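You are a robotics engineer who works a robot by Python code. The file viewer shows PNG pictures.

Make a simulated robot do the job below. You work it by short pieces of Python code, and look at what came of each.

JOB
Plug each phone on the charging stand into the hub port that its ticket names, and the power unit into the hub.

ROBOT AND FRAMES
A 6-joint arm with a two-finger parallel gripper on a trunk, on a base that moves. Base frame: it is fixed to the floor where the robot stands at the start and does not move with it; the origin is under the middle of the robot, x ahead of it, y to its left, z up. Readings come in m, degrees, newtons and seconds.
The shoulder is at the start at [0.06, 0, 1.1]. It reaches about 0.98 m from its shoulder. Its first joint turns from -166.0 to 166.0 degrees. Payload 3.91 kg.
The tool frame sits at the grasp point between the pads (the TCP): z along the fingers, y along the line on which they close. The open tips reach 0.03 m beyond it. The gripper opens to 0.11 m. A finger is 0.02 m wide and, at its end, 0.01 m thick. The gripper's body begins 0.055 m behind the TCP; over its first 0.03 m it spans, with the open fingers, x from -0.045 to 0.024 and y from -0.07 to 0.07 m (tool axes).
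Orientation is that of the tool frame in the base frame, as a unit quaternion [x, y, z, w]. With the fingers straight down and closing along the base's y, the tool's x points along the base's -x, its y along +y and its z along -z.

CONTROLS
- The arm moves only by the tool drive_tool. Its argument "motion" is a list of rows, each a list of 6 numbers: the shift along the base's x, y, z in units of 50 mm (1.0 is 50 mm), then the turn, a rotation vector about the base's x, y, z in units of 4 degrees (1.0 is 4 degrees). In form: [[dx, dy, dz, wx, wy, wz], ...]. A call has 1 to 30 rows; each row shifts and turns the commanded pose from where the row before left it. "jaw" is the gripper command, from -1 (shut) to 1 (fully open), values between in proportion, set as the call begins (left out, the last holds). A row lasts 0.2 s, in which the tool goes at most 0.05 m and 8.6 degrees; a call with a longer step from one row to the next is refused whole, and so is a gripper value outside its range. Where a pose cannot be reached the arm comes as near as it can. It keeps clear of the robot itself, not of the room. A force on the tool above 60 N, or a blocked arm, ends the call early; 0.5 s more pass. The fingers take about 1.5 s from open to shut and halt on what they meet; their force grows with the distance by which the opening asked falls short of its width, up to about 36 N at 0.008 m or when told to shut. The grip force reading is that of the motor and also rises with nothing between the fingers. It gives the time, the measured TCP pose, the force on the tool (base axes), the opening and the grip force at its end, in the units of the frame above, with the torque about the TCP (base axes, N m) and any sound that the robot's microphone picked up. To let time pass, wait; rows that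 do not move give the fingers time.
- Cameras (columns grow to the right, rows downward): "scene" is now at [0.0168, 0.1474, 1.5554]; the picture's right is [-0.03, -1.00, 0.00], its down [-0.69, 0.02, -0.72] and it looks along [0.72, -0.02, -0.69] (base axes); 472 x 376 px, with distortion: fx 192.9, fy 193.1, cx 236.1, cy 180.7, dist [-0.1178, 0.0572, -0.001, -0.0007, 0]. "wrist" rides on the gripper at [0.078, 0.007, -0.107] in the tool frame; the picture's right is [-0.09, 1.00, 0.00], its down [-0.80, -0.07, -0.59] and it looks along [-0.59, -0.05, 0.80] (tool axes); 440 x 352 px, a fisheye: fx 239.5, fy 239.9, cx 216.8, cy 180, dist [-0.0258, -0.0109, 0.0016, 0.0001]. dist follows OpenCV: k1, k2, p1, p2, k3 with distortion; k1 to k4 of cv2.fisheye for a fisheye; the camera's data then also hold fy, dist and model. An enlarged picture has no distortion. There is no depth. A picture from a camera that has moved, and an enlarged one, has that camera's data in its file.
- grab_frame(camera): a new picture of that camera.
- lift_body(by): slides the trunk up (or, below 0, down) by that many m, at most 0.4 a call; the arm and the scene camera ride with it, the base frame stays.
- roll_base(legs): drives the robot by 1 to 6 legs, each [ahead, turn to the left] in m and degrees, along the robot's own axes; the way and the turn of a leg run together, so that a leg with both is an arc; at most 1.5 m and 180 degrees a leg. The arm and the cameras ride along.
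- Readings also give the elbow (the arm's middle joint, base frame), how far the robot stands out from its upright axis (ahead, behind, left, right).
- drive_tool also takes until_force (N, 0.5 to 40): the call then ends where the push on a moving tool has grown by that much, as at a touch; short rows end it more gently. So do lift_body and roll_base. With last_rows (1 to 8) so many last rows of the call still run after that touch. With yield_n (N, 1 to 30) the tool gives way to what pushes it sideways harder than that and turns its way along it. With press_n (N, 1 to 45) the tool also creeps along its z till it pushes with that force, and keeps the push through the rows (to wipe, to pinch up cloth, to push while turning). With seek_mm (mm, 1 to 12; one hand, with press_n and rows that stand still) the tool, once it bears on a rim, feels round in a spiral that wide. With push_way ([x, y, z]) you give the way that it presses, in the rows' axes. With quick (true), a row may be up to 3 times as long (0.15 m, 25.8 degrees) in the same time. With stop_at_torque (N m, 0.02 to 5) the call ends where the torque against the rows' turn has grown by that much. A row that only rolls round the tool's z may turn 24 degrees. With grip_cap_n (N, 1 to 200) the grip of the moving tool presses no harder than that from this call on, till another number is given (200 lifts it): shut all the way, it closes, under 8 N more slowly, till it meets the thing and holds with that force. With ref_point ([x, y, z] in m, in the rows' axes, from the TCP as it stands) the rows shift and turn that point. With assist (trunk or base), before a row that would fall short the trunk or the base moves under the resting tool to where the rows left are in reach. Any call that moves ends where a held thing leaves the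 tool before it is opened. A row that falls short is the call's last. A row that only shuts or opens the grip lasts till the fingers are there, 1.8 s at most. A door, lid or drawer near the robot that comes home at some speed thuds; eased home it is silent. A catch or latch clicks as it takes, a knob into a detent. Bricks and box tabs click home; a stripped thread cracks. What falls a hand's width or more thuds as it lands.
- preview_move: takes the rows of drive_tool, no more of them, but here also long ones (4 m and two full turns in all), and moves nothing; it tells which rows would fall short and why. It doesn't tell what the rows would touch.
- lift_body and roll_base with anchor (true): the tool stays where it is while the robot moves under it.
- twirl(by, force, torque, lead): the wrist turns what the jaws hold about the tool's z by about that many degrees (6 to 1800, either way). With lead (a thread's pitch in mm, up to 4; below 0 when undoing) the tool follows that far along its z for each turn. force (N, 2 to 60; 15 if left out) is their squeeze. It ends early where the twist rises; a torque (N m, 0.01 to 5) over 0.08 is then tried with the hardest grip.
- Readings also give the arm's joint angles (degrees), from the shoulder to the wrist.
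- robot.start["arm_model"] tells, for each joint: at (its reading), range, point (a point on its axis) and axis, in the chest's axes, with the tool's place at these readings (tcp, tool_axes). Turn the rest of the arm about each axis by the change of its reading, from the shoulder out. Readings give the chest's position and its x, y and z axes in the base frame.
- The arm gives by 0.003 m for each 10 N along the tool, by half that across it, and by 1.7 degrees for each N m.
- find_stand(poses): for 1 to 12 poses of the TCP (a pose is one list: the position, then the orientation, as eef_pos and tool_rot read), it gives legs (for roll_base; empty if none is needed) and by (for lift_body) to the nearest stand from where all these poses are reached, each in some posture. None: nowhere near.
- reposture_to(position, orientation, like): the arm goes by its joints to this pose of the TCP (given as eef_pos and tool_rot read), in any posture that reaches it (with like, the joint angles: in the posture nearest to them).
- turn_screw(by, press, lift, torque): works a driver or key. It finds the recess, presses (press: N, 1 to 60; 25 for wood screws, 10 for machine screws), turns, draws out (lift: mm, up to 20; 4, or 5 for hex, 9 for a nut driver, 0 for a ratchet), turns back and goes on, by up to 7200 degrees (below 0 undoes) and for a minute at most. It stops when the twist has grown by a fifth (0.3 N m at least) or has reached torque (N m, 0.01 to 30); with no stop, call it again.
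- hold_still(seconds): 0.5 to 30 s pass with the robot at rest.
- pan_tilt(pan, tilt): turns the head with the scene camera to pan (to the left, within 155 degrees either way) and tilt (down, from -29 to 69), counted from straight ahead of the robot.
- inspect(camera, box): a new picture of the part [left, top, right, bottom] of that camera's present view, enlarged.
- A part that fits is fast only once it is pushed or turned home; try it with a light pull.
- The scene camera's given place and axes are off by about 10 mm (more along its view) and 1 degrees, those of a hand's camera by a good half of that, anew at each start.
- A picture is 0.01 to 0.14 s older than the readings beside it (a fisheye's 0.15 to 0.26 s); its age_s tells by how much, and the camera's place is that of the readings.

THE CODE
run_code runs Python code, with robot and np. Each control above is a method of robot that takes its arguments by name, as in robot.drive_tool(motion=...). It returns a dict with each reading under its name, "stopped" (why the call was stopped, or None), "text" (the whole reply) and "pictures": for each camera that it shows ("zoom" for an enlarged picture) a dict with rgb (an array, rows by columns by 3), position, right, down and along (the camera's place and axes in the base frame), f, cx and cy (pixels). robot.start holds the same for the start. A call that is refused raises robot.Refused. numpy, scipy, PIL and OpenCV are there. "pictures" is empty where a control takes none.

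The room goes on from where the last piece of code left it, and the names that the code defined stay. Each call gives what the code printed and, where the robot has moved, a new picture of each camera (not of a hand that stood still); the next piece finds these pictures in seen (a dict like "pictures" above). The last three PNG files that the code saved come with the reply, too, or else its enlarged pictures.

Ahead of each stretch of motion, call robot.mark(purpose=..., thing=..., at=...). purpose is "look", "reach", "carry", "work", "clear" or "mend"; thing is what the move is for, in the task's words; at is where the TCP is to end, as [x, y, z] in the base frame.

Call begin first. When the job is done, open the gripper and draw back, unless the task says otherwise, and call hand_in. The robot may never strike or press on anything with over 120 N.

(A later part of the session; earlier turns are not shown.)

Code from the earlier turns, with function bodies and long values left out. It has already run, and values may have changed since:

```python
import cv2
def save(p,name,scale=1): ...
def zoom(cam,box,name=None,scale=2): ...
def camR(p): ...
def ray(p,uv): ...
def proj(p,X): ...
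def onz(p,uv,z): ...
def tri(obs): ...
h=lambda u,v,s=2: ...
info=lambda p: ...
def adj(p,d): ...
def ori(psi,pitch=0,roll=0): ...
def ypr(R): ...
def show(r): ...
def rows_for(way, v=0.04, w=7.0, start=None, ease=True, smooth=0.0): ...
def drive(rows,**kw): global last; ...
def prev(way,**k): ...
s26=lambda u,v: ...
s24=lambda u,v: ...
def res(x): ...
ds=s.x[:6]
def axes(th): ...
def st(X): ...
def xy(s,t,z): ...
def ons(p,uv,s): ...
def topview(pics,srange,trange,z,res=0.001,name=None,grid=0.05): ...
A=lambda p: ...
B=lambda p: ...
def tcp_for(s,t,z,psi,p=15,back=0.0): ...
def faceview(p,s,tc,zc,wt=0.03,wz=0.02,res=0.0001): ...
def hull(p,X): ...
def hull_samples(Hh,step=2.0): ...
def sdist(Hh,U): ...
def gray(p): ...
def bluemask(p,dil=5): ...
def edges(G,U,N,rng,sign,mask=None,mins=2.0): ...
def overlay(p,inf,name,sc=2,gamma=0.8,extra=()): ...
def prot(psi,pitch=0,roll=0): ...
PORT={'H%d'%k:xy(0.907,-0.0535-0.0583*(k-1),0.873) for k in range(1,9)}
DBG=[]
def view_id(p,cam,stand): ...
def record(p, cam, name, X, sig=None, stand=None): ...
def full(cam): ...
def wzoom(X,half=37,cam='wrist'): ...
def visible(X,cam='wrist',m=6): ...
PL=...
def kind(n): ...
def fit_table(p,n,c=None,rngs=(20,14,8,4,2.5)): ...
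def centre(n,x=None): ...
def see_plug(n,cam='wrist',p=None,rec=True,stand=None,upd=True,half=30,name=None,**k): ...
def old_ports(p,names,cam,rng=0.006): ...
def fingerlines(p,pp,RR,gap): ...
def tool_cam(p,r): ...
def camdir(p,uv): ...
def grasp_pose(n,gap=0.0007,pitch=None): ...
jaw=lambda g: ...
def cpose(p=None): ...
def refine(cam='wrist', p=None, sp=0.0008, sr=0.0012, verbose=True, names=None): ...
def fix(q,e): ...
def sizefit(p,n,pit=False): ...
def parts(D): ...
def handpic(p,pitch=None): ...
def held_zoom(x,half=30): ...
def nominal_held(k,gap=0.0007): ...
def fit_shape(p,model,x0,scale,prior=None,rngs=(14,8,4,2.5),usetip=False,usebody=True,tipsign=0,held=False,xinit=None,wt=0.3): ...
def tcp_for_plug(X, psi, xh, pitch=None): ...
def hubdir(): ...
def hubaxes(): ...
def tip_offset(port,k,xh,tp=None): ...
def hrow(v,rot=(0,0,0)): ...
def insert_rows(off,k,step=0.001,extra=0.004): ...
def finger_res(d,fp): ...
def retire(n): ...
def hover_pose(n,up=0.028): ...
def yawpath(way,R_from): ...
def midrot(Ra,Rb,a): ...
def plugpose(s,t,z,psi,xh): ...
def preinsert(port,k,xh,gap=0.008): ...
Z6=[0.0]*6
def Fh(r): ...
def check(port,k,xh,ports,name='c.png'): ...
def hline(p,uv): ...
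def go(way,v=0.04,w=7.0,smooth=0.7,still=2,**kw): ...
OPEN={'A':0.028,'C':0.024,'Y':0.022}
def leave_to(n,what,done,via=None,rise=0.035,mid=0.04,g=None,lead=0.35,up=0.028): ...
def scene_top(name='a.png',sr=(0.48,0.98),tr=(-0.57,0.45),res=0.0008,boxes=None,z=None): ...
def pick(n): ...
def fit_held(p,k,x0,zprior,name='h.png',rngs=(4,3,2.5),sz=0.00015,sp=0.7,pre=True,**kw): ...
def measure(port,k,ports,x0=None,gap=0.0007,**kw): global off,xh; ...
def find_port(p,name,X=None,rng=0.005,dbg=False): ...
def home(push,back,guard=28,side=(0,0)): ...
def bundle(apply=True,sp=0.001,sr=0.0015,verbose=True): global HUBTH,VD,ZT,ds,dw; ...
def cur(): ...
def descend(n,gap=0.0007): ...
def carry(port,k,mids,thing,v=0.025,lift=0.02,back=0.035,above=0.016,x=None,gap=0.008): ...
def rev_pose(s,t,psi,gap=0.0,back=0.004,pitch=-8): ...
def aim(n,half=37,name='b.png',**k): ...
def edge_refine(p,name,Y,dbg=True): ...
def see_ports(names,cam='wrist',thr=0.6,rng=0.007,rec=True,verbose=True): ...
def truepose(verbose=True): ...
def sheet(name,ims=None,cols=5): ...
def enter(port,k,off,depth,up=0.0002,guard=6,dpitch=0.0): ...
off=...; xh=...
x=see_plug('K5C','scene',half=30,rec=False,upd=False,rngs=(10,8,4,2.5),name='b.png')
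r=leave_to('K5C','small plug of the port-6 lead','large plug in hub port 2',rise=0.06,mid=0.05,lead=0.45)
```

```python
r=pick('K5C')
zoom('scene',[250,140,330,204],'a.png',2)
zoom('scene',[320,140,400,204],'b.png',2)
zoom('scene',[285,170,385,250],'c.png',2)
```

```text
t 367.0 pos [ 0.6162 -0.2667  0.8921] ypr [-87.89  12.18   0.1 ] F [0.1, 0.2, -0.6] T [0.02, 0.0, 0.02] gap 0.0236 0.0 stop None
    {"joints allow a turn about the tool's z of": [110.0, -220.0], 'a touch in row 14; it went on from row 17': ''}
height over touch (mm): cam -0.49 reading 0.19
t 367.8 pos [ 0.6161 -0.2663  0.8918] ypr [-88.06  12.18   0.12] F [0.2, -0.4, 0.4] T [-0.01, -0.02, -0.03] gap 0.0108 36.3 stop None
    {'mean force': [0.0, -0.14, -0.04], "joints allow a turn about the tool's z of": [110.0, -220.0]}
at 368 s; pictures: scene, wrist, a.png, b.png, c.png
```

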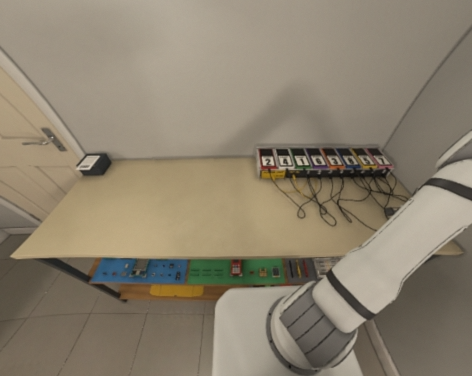

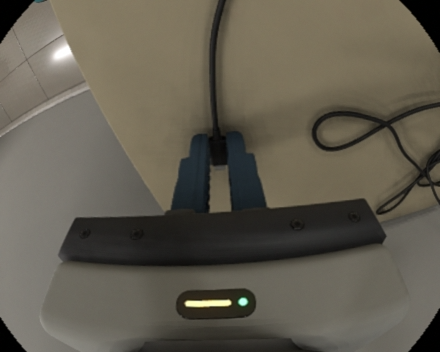

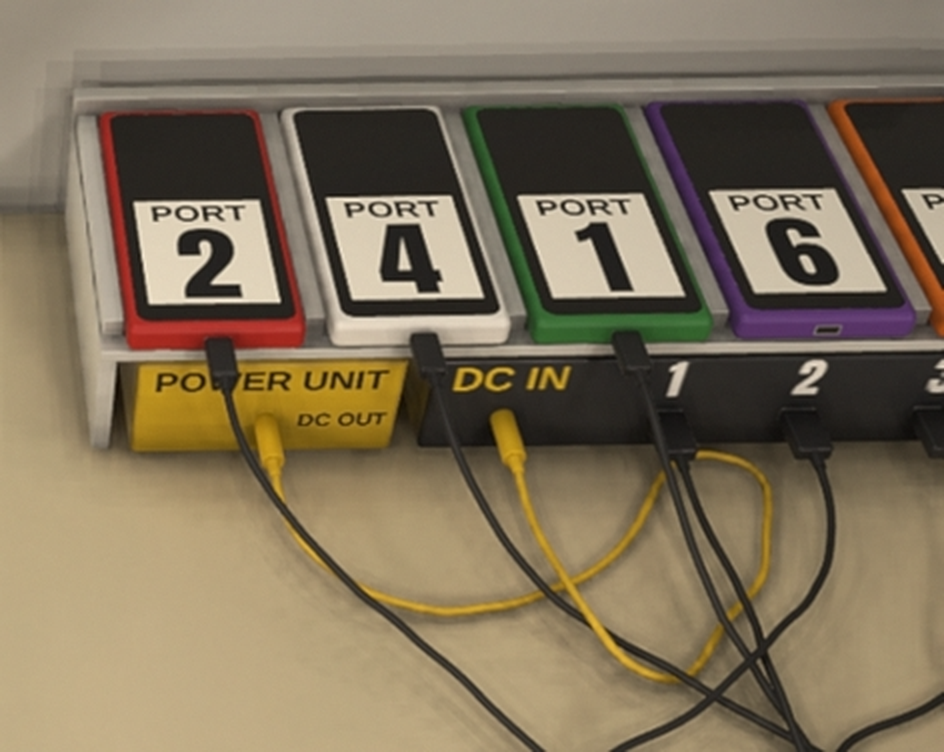

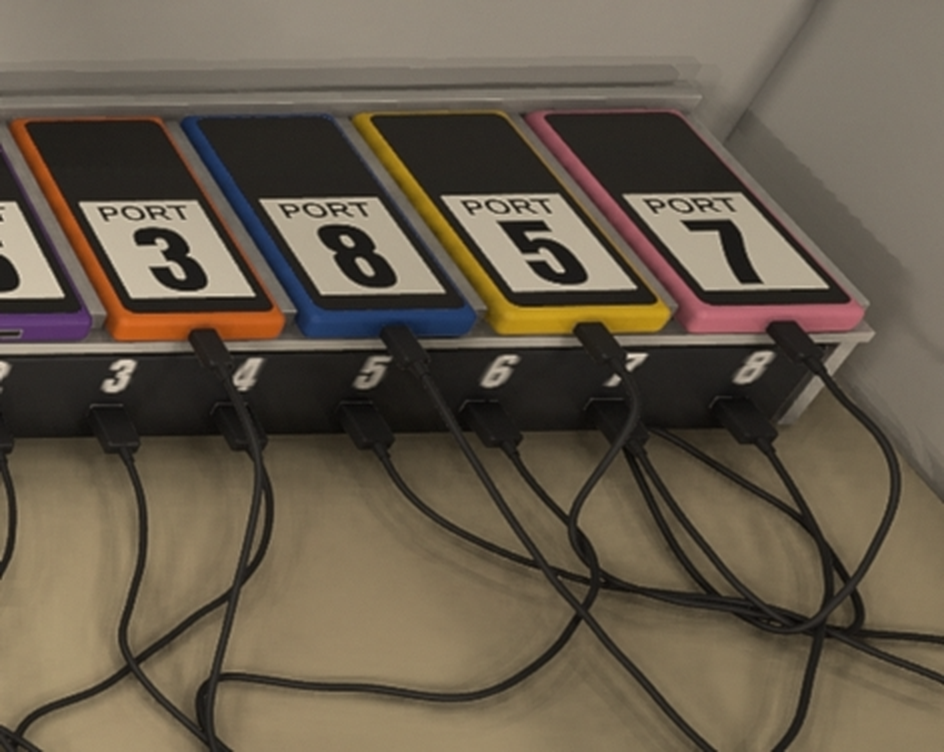

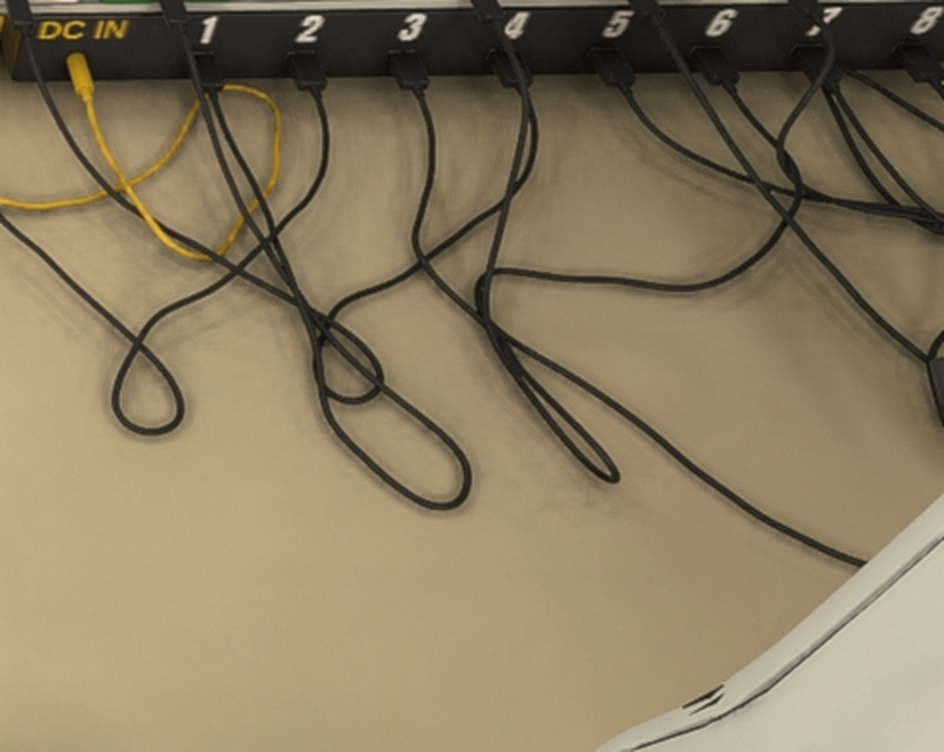

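```python
r=carry('P4','C',[(0.605,-0.345,0.92,-80),(0.685,-0.255,0.957,-47),(0.775,-0.15,0.96,-12)],'small plug of the port-6 lead to the purple phone',gap=0.009,back=0.035,above=0.014,v=0.028)
measure('P4','C',['P4'])
```

```text
t 372.0 pos [0.8737 0.0241 0.9575] ypr [ 8.86 12.11  0.21] F [0.4, 0.7, -1.0] T [0.01, -0.01, 0.02] gap 0.0108 36.1 stop None
    {'mean force': [0.02, -0.05, -0.09], "joints allow a turn about the tool's z of": [200.0, -140.0]}
P4 [0.07 0.  ] 0.87; 
held [ 22.33  -0.24 -28.63] [-0.05 -0.3   0.03] 121 0.17
view fix [-0.67 -0.35 -0.81 -0.1   0.33 -0.06] res [-0. -0.]
tip rel port (fwd,left,up) mm [-7.34 -0.43  0.13] ypr [-0.15 -0.21  0.25]
at 372 s; pictures: scene, wrist, a.png, b.png
```

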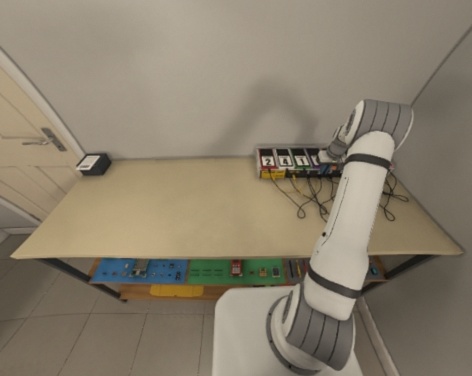

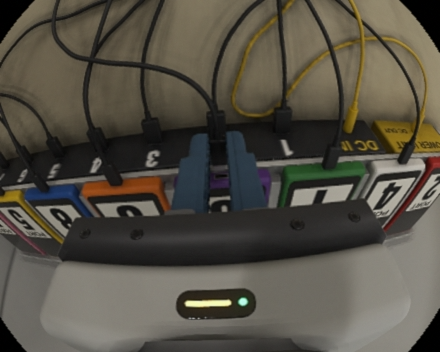

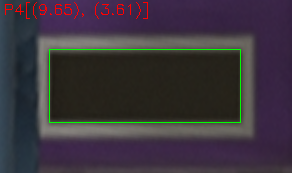

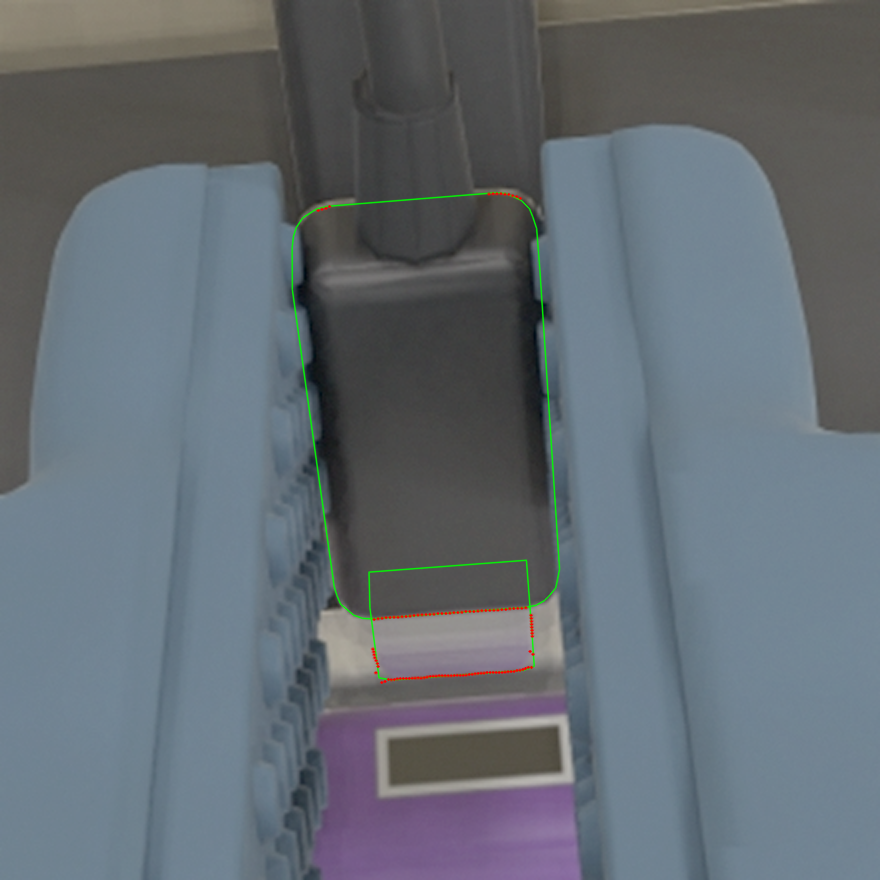

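```python
off[1]+=0.00015
r=enter('P4','C',off,0.003,guard=9,up=-0.0001)
check('P4','C',xh,['P4']);
```

```text
t 373.6 pos [0.8831 0.0256 0.9586] ypr [ 8.74 11.65  0.26] F [-3.2, -3.4, 0.7] T [-0.08, 0.1, -0.04] gap 0.0108 35.5 stop None
    {"joints allow a turn about the tool's z of": [200.0, -140.0]}
  F [-3.7 -2.9  0.7]

view fix [0. 0. 0. 0. 0. 0.] res []
tip rel port (fwd,left,up) mm [ 2.97 -0.66 -0.42] ypr [-0.21 -0.56  0.15]
at 374 s; pictures: scene, wrist, c.png
```

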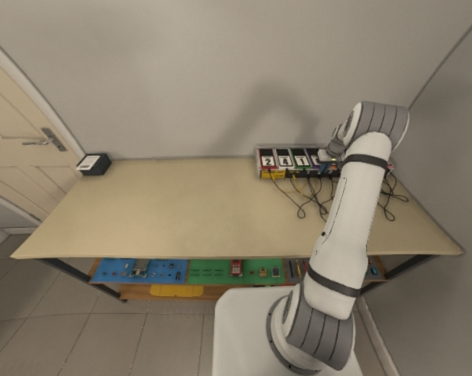

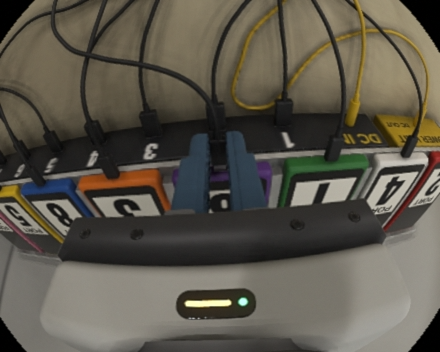

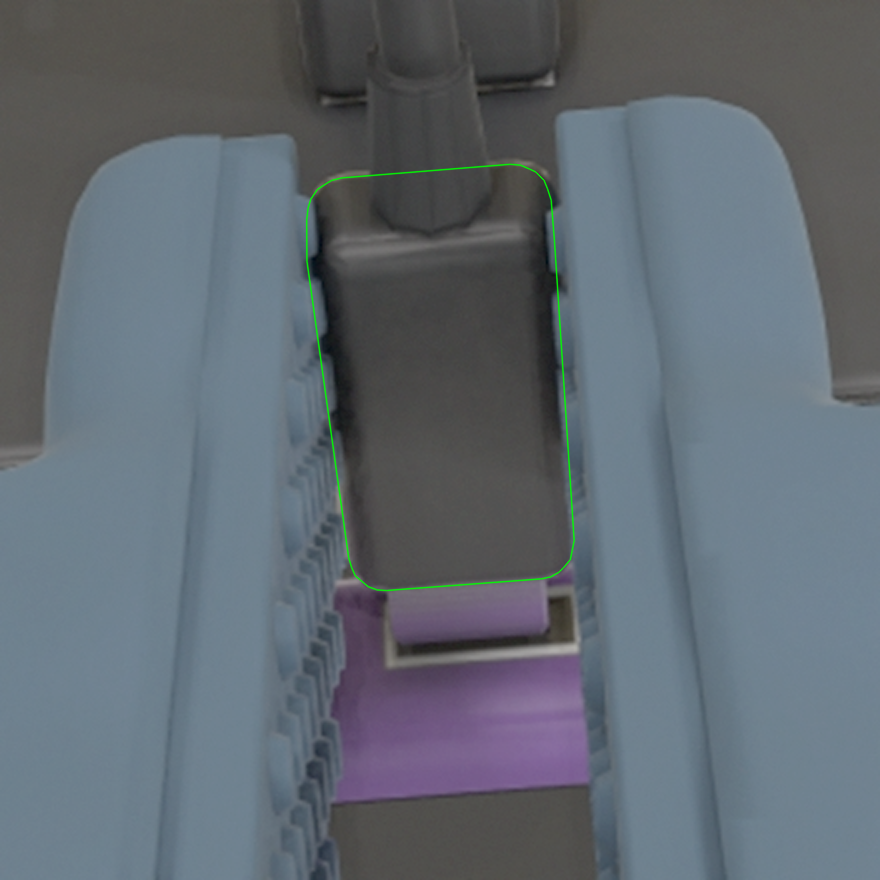

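```python
r=robot.hold_still(seconds=0.5); print(r['text']); 
pz=held_zoom(xh); q=handpic(pz)
P=wzoom(PORT['P4'],18,'wrist'); 
from PIL import Image
Image.fromarray(cv2.resize(P['rgb'],None,fx=2,fy=2,interpolation=cv2.INTER_CUBIC)).save('a.png')
zoom('wrist',[150,100,290,220],'b.png',2)
```

```text
time: 374.1
eef_pos: [0.8832, 0.0258, 0.9586]
tool_rot: [-0.076, 0.992, 0.01, 0.101]
contact_force: [-3.2, -3.2, 0.7]
mean force: [-4.08, -2.49, 0.84]
torque: [-0.04, 0.12, -0.07]
finger_gap: 0.0108
grip_force: 35.9
joint angles: [25.4, 45.3, 0.0, 82.3, 7.3, 41.9, -29.0]
elbow: [0.5364, 0.1017, 1.3549]
trunk travel left (down, up): [-0.525, 0.085]
robot x, y, heading: [0.1771, 0.1762, 10.3]
stands out: [0.7, 0.26, 0.263, 0.325]
chest position: [0.1774, 0.1716, 1.0996]
chest axes: [[0.9842, 0.1768, 0.0003], [-0.1768, 0.9842, 0.0001], [-0.0003, -0.0002, 1.0]]
head pan, tilt: [-1.6, 43.6]
at 374 s; pictures: scene, wrist, a.png, b.png
```

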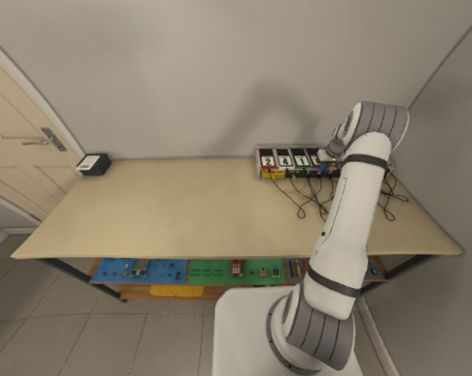

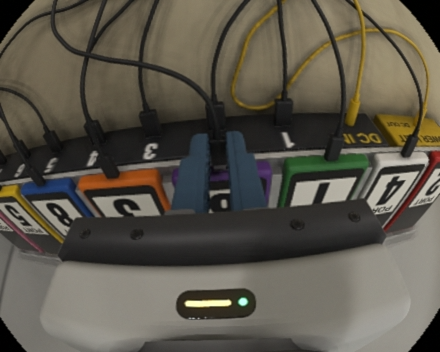

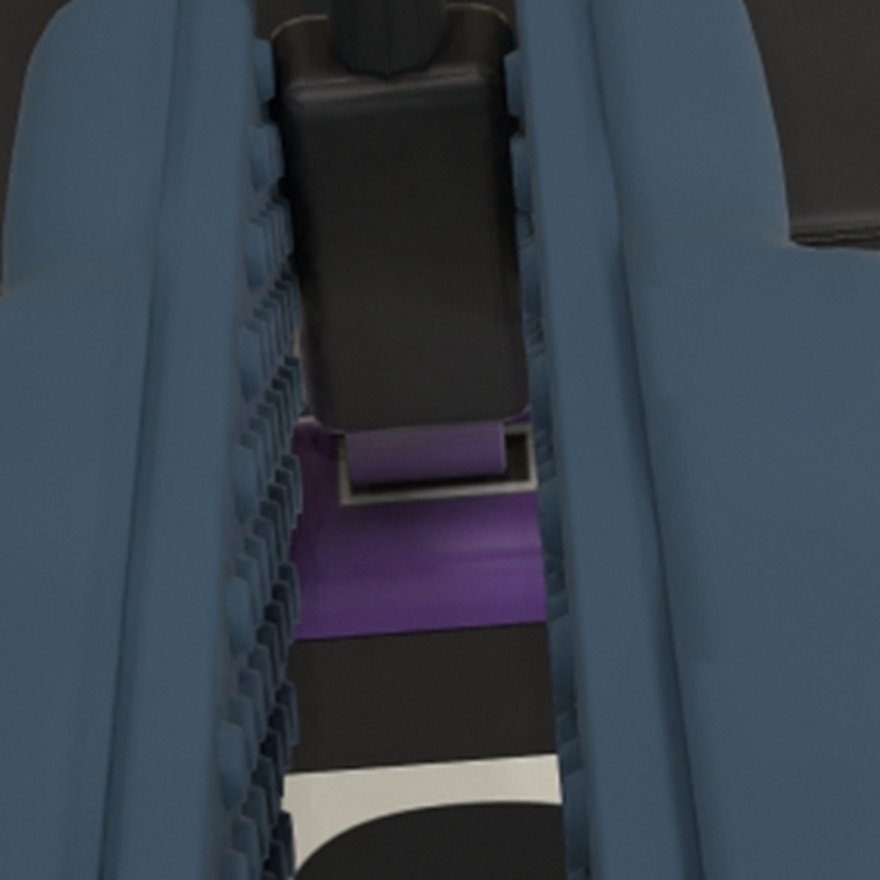

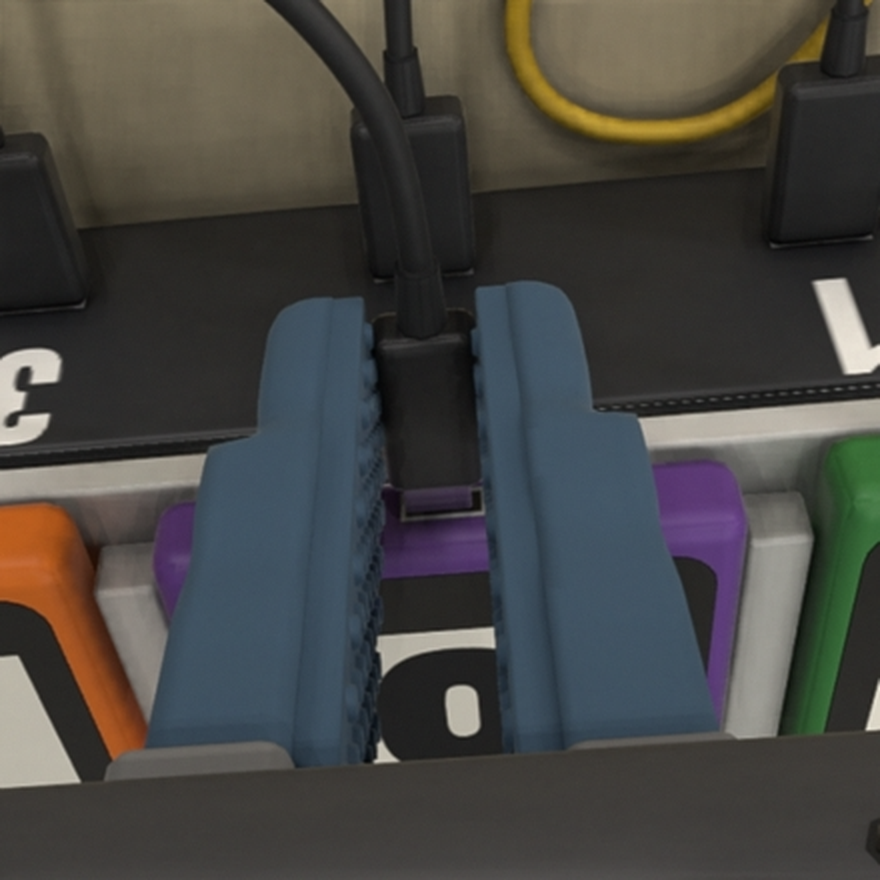

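```python
robot.mark(purpose='work',thing='small plug into the purple phone',at=[float(v) for v in cur()[0]+hubdir()*0.004])
r=drive([hrow([-0.0004,0.0004,0]),hrow([0.0004,0,0]),hrow([0.0008,0,0]),hrow([0.0008,0,0]),Z6,Z6],until_force=9); print(Fh(r))
check('P4','C',xh,['P4']);
```

```text
t 375.5 pos [0.8841 0.0259 0.9572] ypr [ 8.86 11.41  0.15] F [-5.1, -3.7, 0.8] T [-0.07, 0.17, -0.05] gap 0.0108 36.2 stop None
    {'mean force': [-6.17, -2.67, 0.52], "joints allow a turn about the tool's z of": [200.0, -140.0]}
[-6.5 -1.7  0.5]

view fix [0. 0. 0. 0. 0. 0.] res []
tip rel port (fwd,left,up) mm [ 3.22 -0.09  0.98] ypr [-0.37 -0.65  0.15]
at 376 s; pictures: scene, wrist, c.png
```

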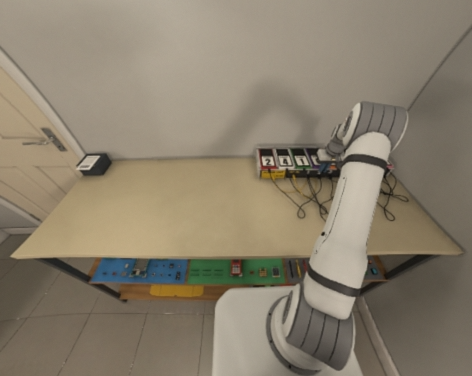

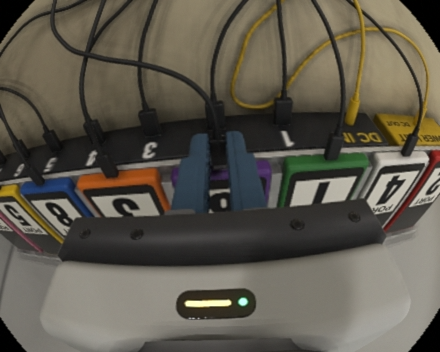

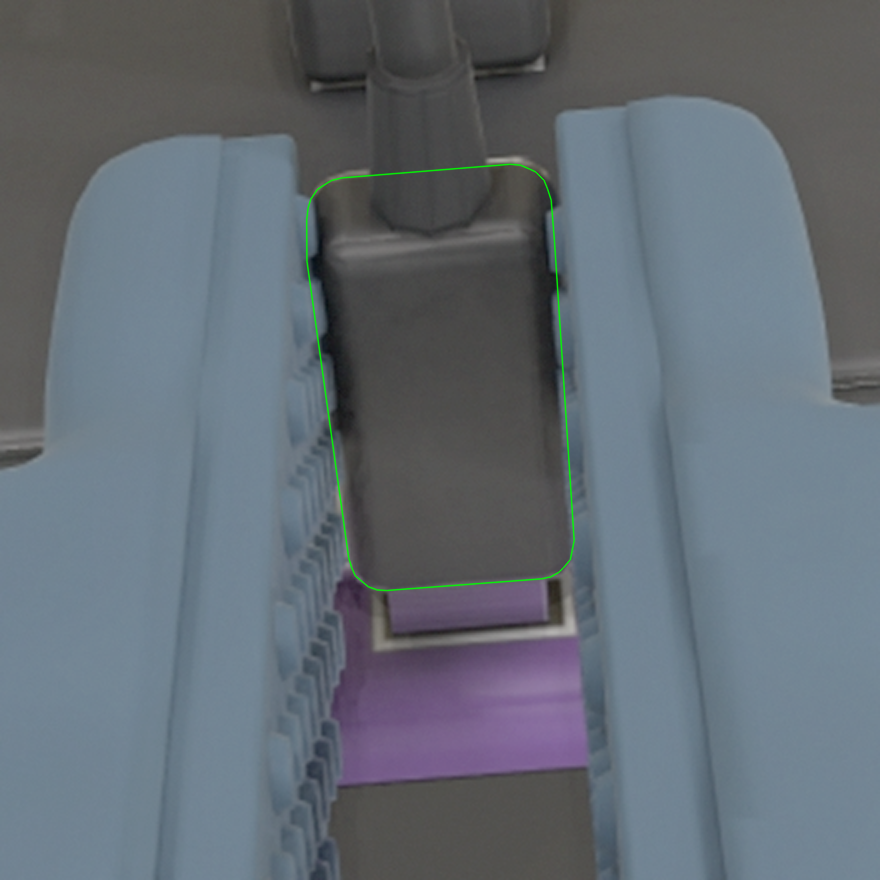

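```python
r=home(0.0086,0.0074,guard=20,side=(-0.0002,0))
check('P4','C',xh,['P4']);
```

```text
t 378.3 pos [0.8876 0.0268 0.956 ] ypr [ 8.86 11.86  0.12] F [-1.9, -0.7, 0.2] T [0.03, 0.01, 0.04] gap 0.0108 35.8 stop None
    {'mean force': [-1.51, -0.26, -0.14], "joints allow a turn about the tool's z of": [200.0, -140.0], 'heard': 'snap'}
  F [-1.5 -0.  -0.1] heard snap

view fix [0. 0. 0. 0. 0. 0.] res []
tip rel port (fwd,left,up) mm [ 7.63 -0.25 -0.08] ypr [-0.03 -0.35  0.25]
at 378 s; pictures: scene, wrist, c.png
```

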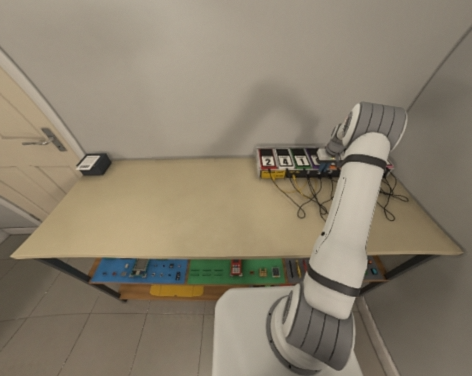

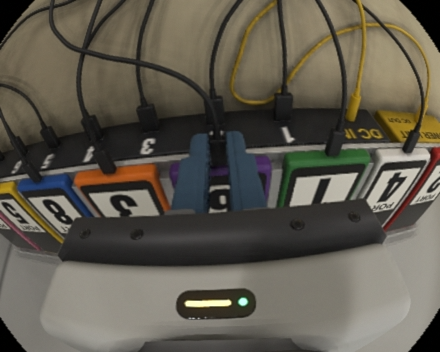

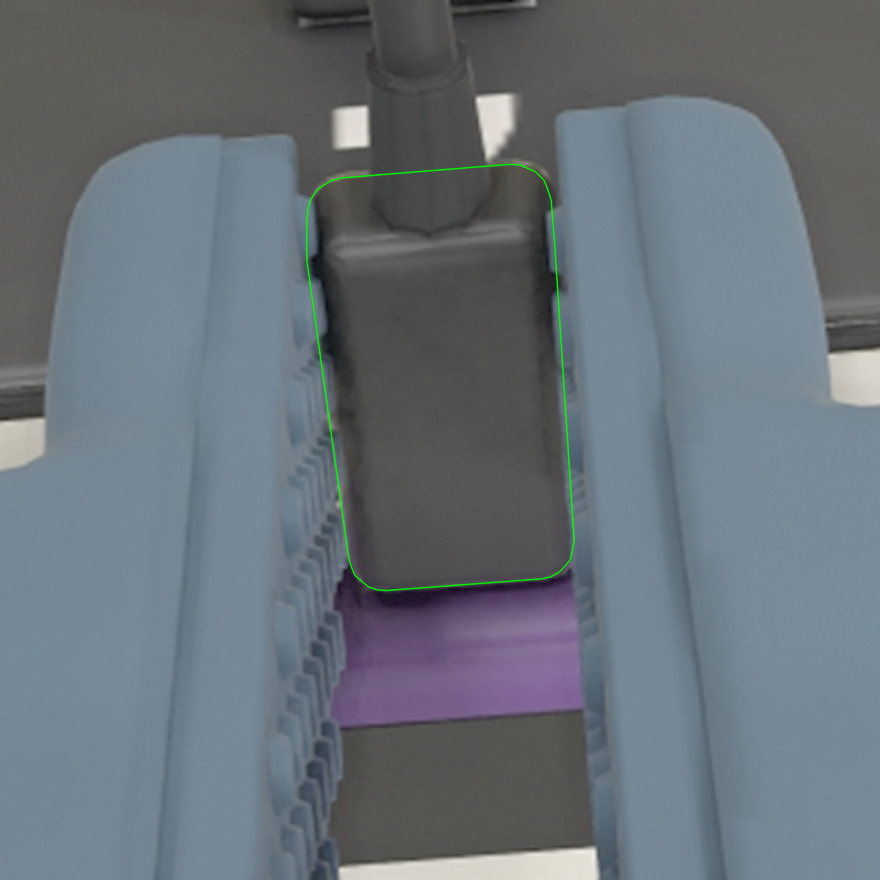

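```python
robot.mark(purpose='work',thing='light pull on the small plug in the purple phone',at=[float(v) for v in cur()[0]-hubdir()*0.002])
r=drive([hrow([-0.0011,0,0])]*2+[Z6]*3); print(Fh(r))
check('P4','C',xh,['P4']);
```

```text
t 379.4 pos [0.8865 0.0266 0.9569] ypr [ 8.98 12.11  0.2 ] F [1.6, 1.6, 1.6] T [0.02, -0.12, 0.02] gap 0.0108 36.2 stop None
    {'mean force': [1.56, 0.09, 1.31], "joints allow a turn about the tool's z of": [200.0, -140.0]}
[ 1.6 -0.2  1.3]

view fix [0. 0. 0. 0. 0. 0.] res []
tip rel port (fwd,left,up) mm [5.89 0.36 0.49] ypr [-0.16 -0.19  0.18]
at 380 s; pictures: scene, wrist, c.png
```

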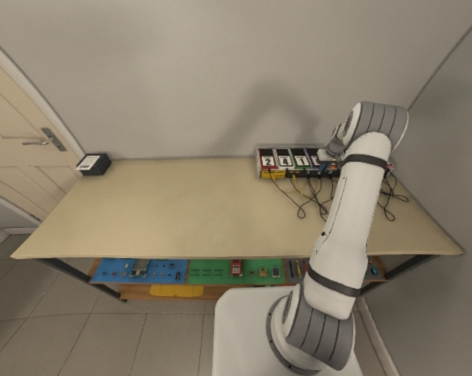

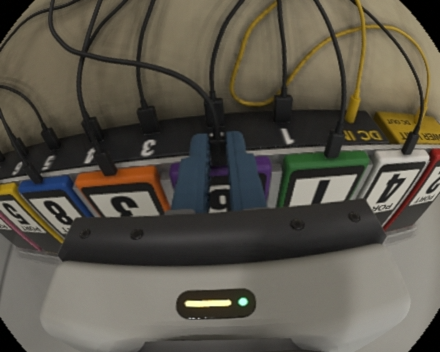

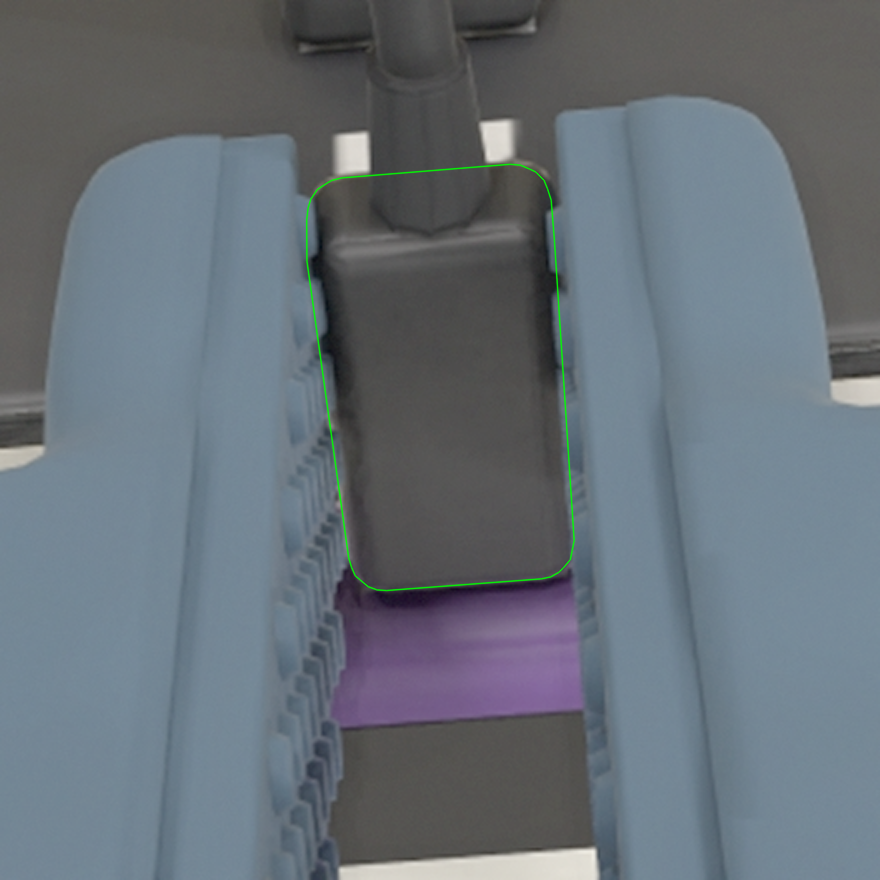

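```python
pp,RR=cur(); p1=pp+[0,0,0.045]-hubdir()*0.012; pe=xy(0.62,-0.28,1.12)
way=[(p1,RR),((p1+pe)/2+[0,0,0.02],RR),(pe,RR)]
rows=rows_for(way,0.04,8.0,smooth=0.7)
print(len(rows), robot.preview_move(motion=[[float(x) for x in q] for q in rows])['text'])
robot.mark(purpose='clear',thing='small plug in the purple phone',at=[float(v) for v in pe])
r=drive([Z6],jaw=jaw(OPEN['C']))
k=3
r=drive(rows[:k]); 
r=drive(rows[k:]+[Z6]*2,jaw=1)
zoom('scene',[250,140,330,204],'a.png',2)
zoom('scene',[320,140,400,204],'b.png',2)
zoom('scene',[255,140,415,250],'c.png',2)
```

```text
11 every row is in reach
t 380.3 pos [0.8845 0.0249 0.9569] ypr [ 8.98 12.11  0.2 ] F [0.6, -1.0, -0.4] T [0.0, -0.01, 0.01] gap 0.0238 0.0 stop None
    {'mean force': [0.96, 0.28, 0.44], "joints allow a turn about the tool's z of": [200.0, -140.0]}
t 381.5 pos [ 0.847  -0.0001  1.0224] ypr [ 8.98 12.11  0.2 ] F [0.4, -0.3, 0.2] T [0.03, 0.01, 0.02] gap 0.0238 0.1 stop None
    {"joints allow a turn about the tool's z of": [200.0, -140.0]}
t 383.7 pos [ 0.6557 -0.1796  1.121 ] ypr [ 8.97 11.76  0.23] F [0.0, 0.1, -0.4] T [-0.01, -0.01, -0.01] gap 0.11 0.0 stop None
    {'mean force': [0.12, -0.1, 0.24], "joints allow a turn about the tool's z of": [230.0, -110.0]}
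at 384 s; pictures: scene, wrist, a.png, b.png, c.png
```

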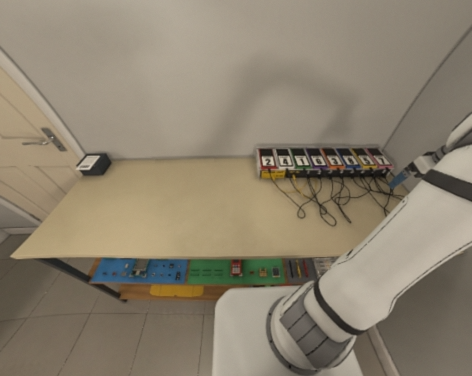

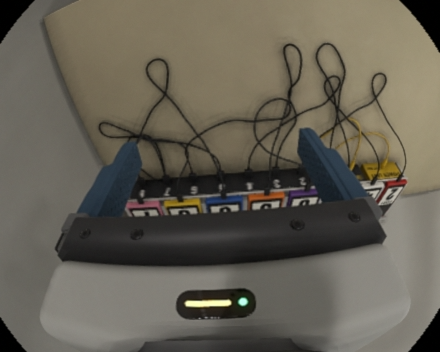

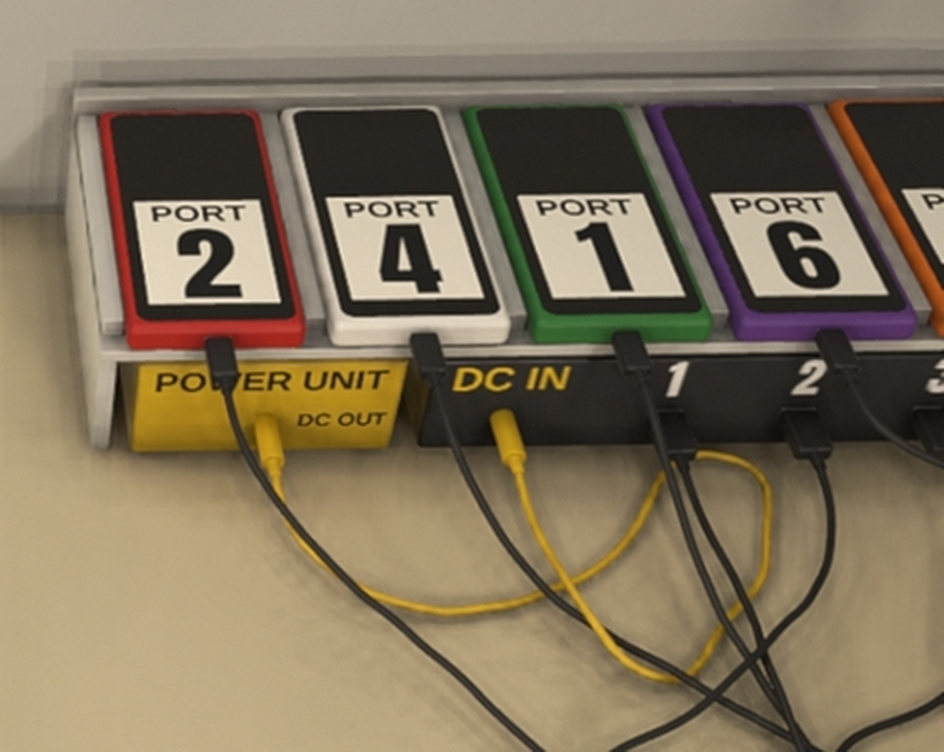

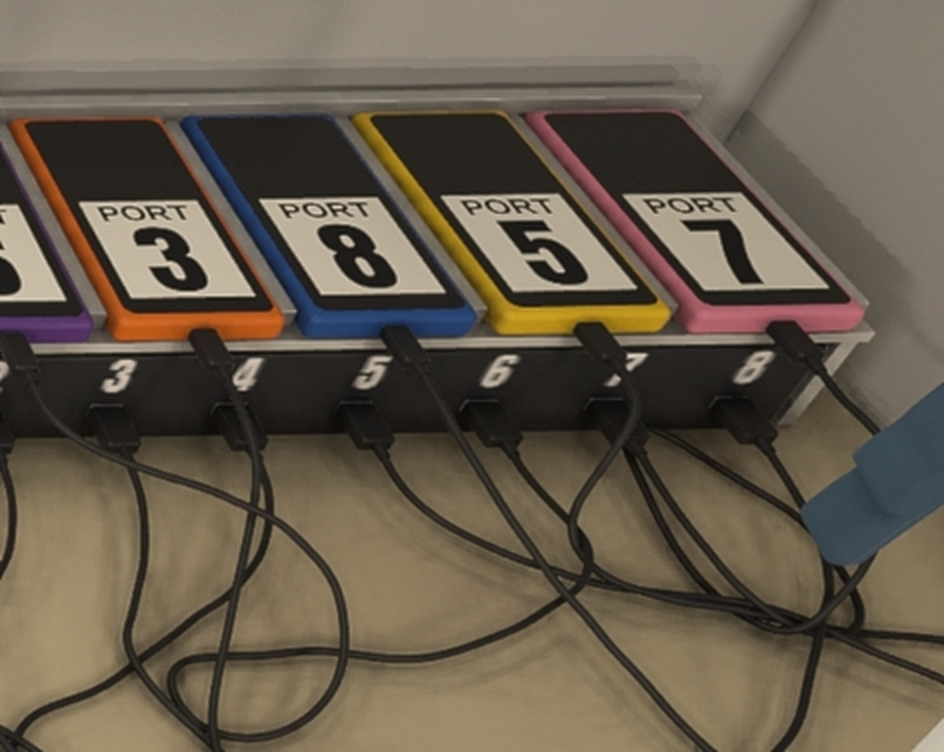

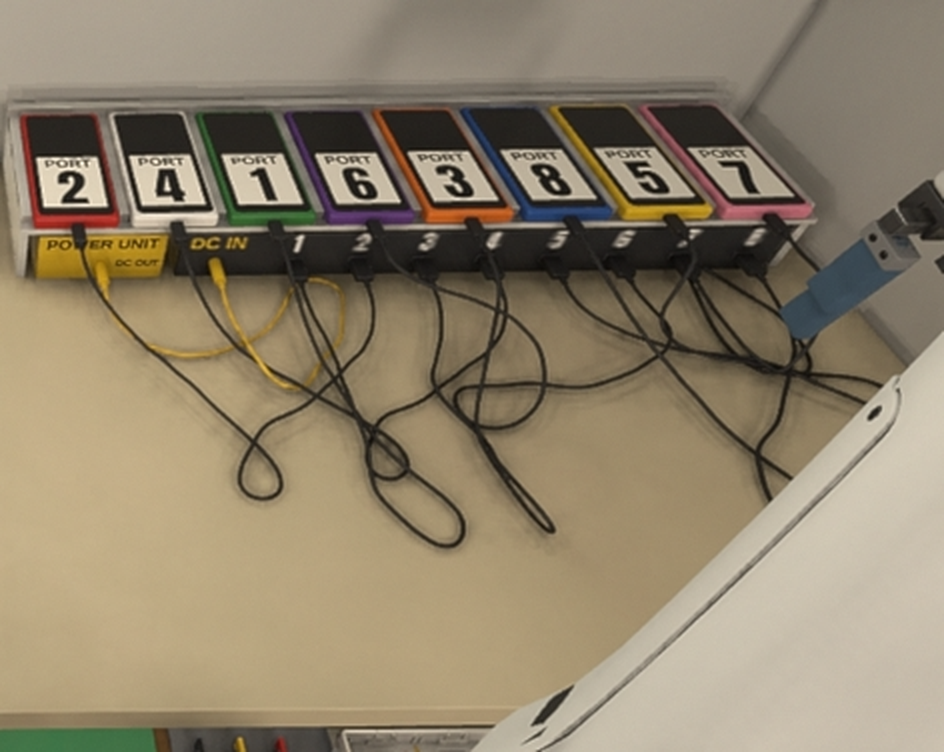

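```python
tiles=[]
for n in ['P1','P2','P3','P4','P5','P6','P7','P8','DCO','DCI','H1','H2','H3','H4','H5','H6','H7','H8']:
    p=wzoom(PORT[n],30,'scene'); q=adj(p,ds); u,v=proj(q,PORT[n]); im=p['rgb']
    M=np.float32([[4,0,110-4*u],[0,4,80-4*v]]); t=cv2.warpAffine(im,M,(220,220),flags=cv2.INTER_CUBIC)
    t=(255*(t/255.0)**0.7).astype(np.uint8); cv2.putText(t,n,(3,16),0,0.6,(255,0,0),2); tiles.append(t)
Image.fromarray(np.vstack([np.hstack(tiles[i:i+6]) for i in range(0,18,6)])).save('a.png')
zoom('wrist',[90,40,260,220],'b.png',2)
zoom('wrist',[230,30,420,220],'c.png',2)
```

```text
at 384 s; pictures: a.png, b.png, c.png
```

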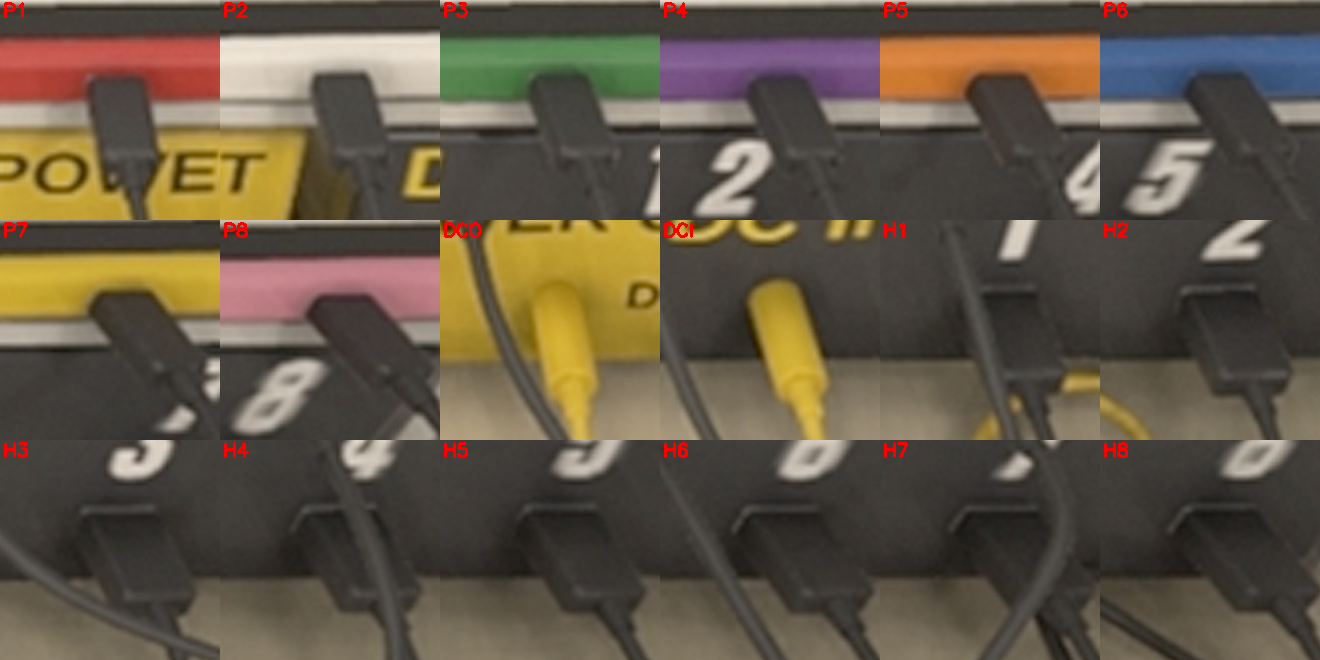

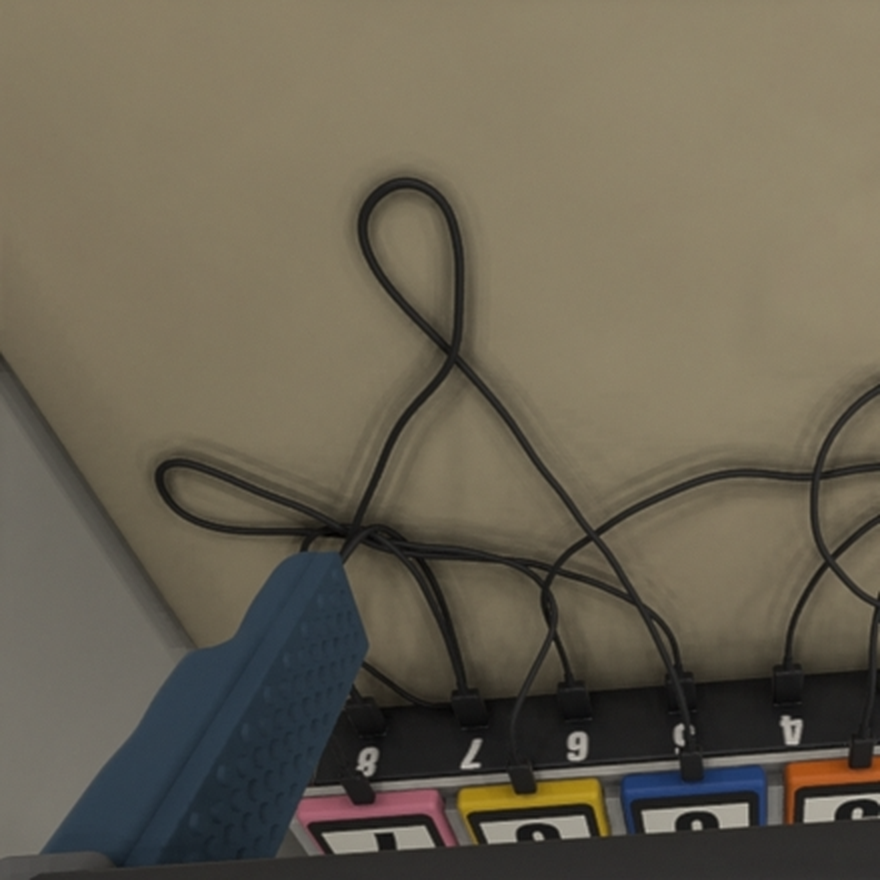

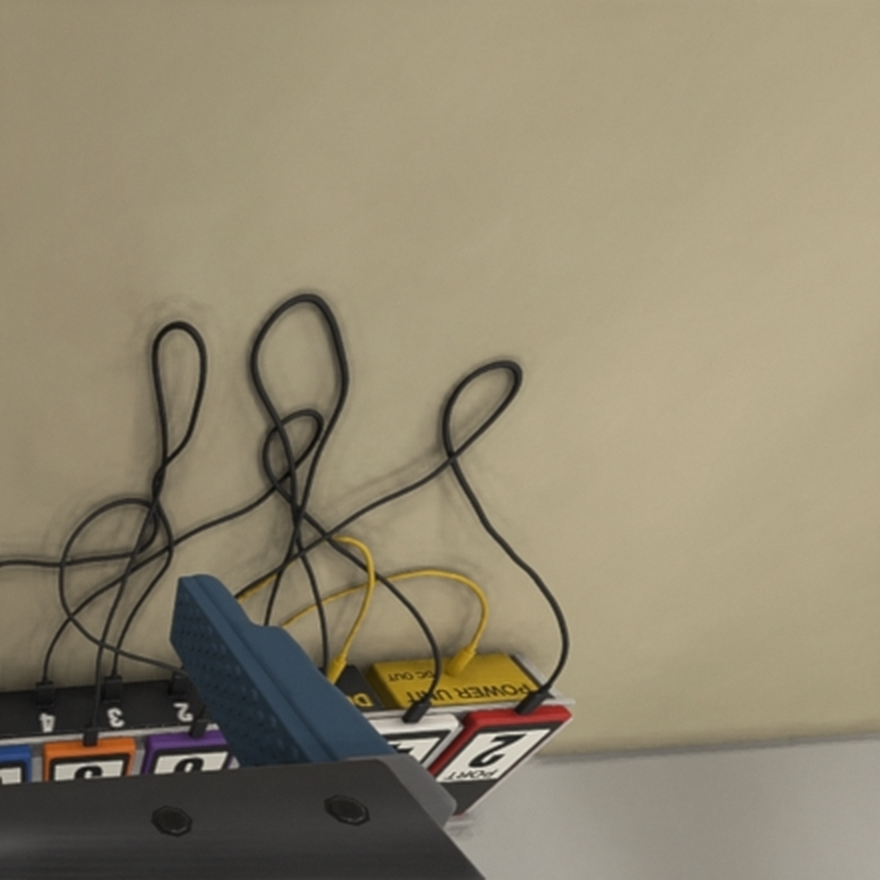

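Request:
hand_in()

```text
Handed in.
```

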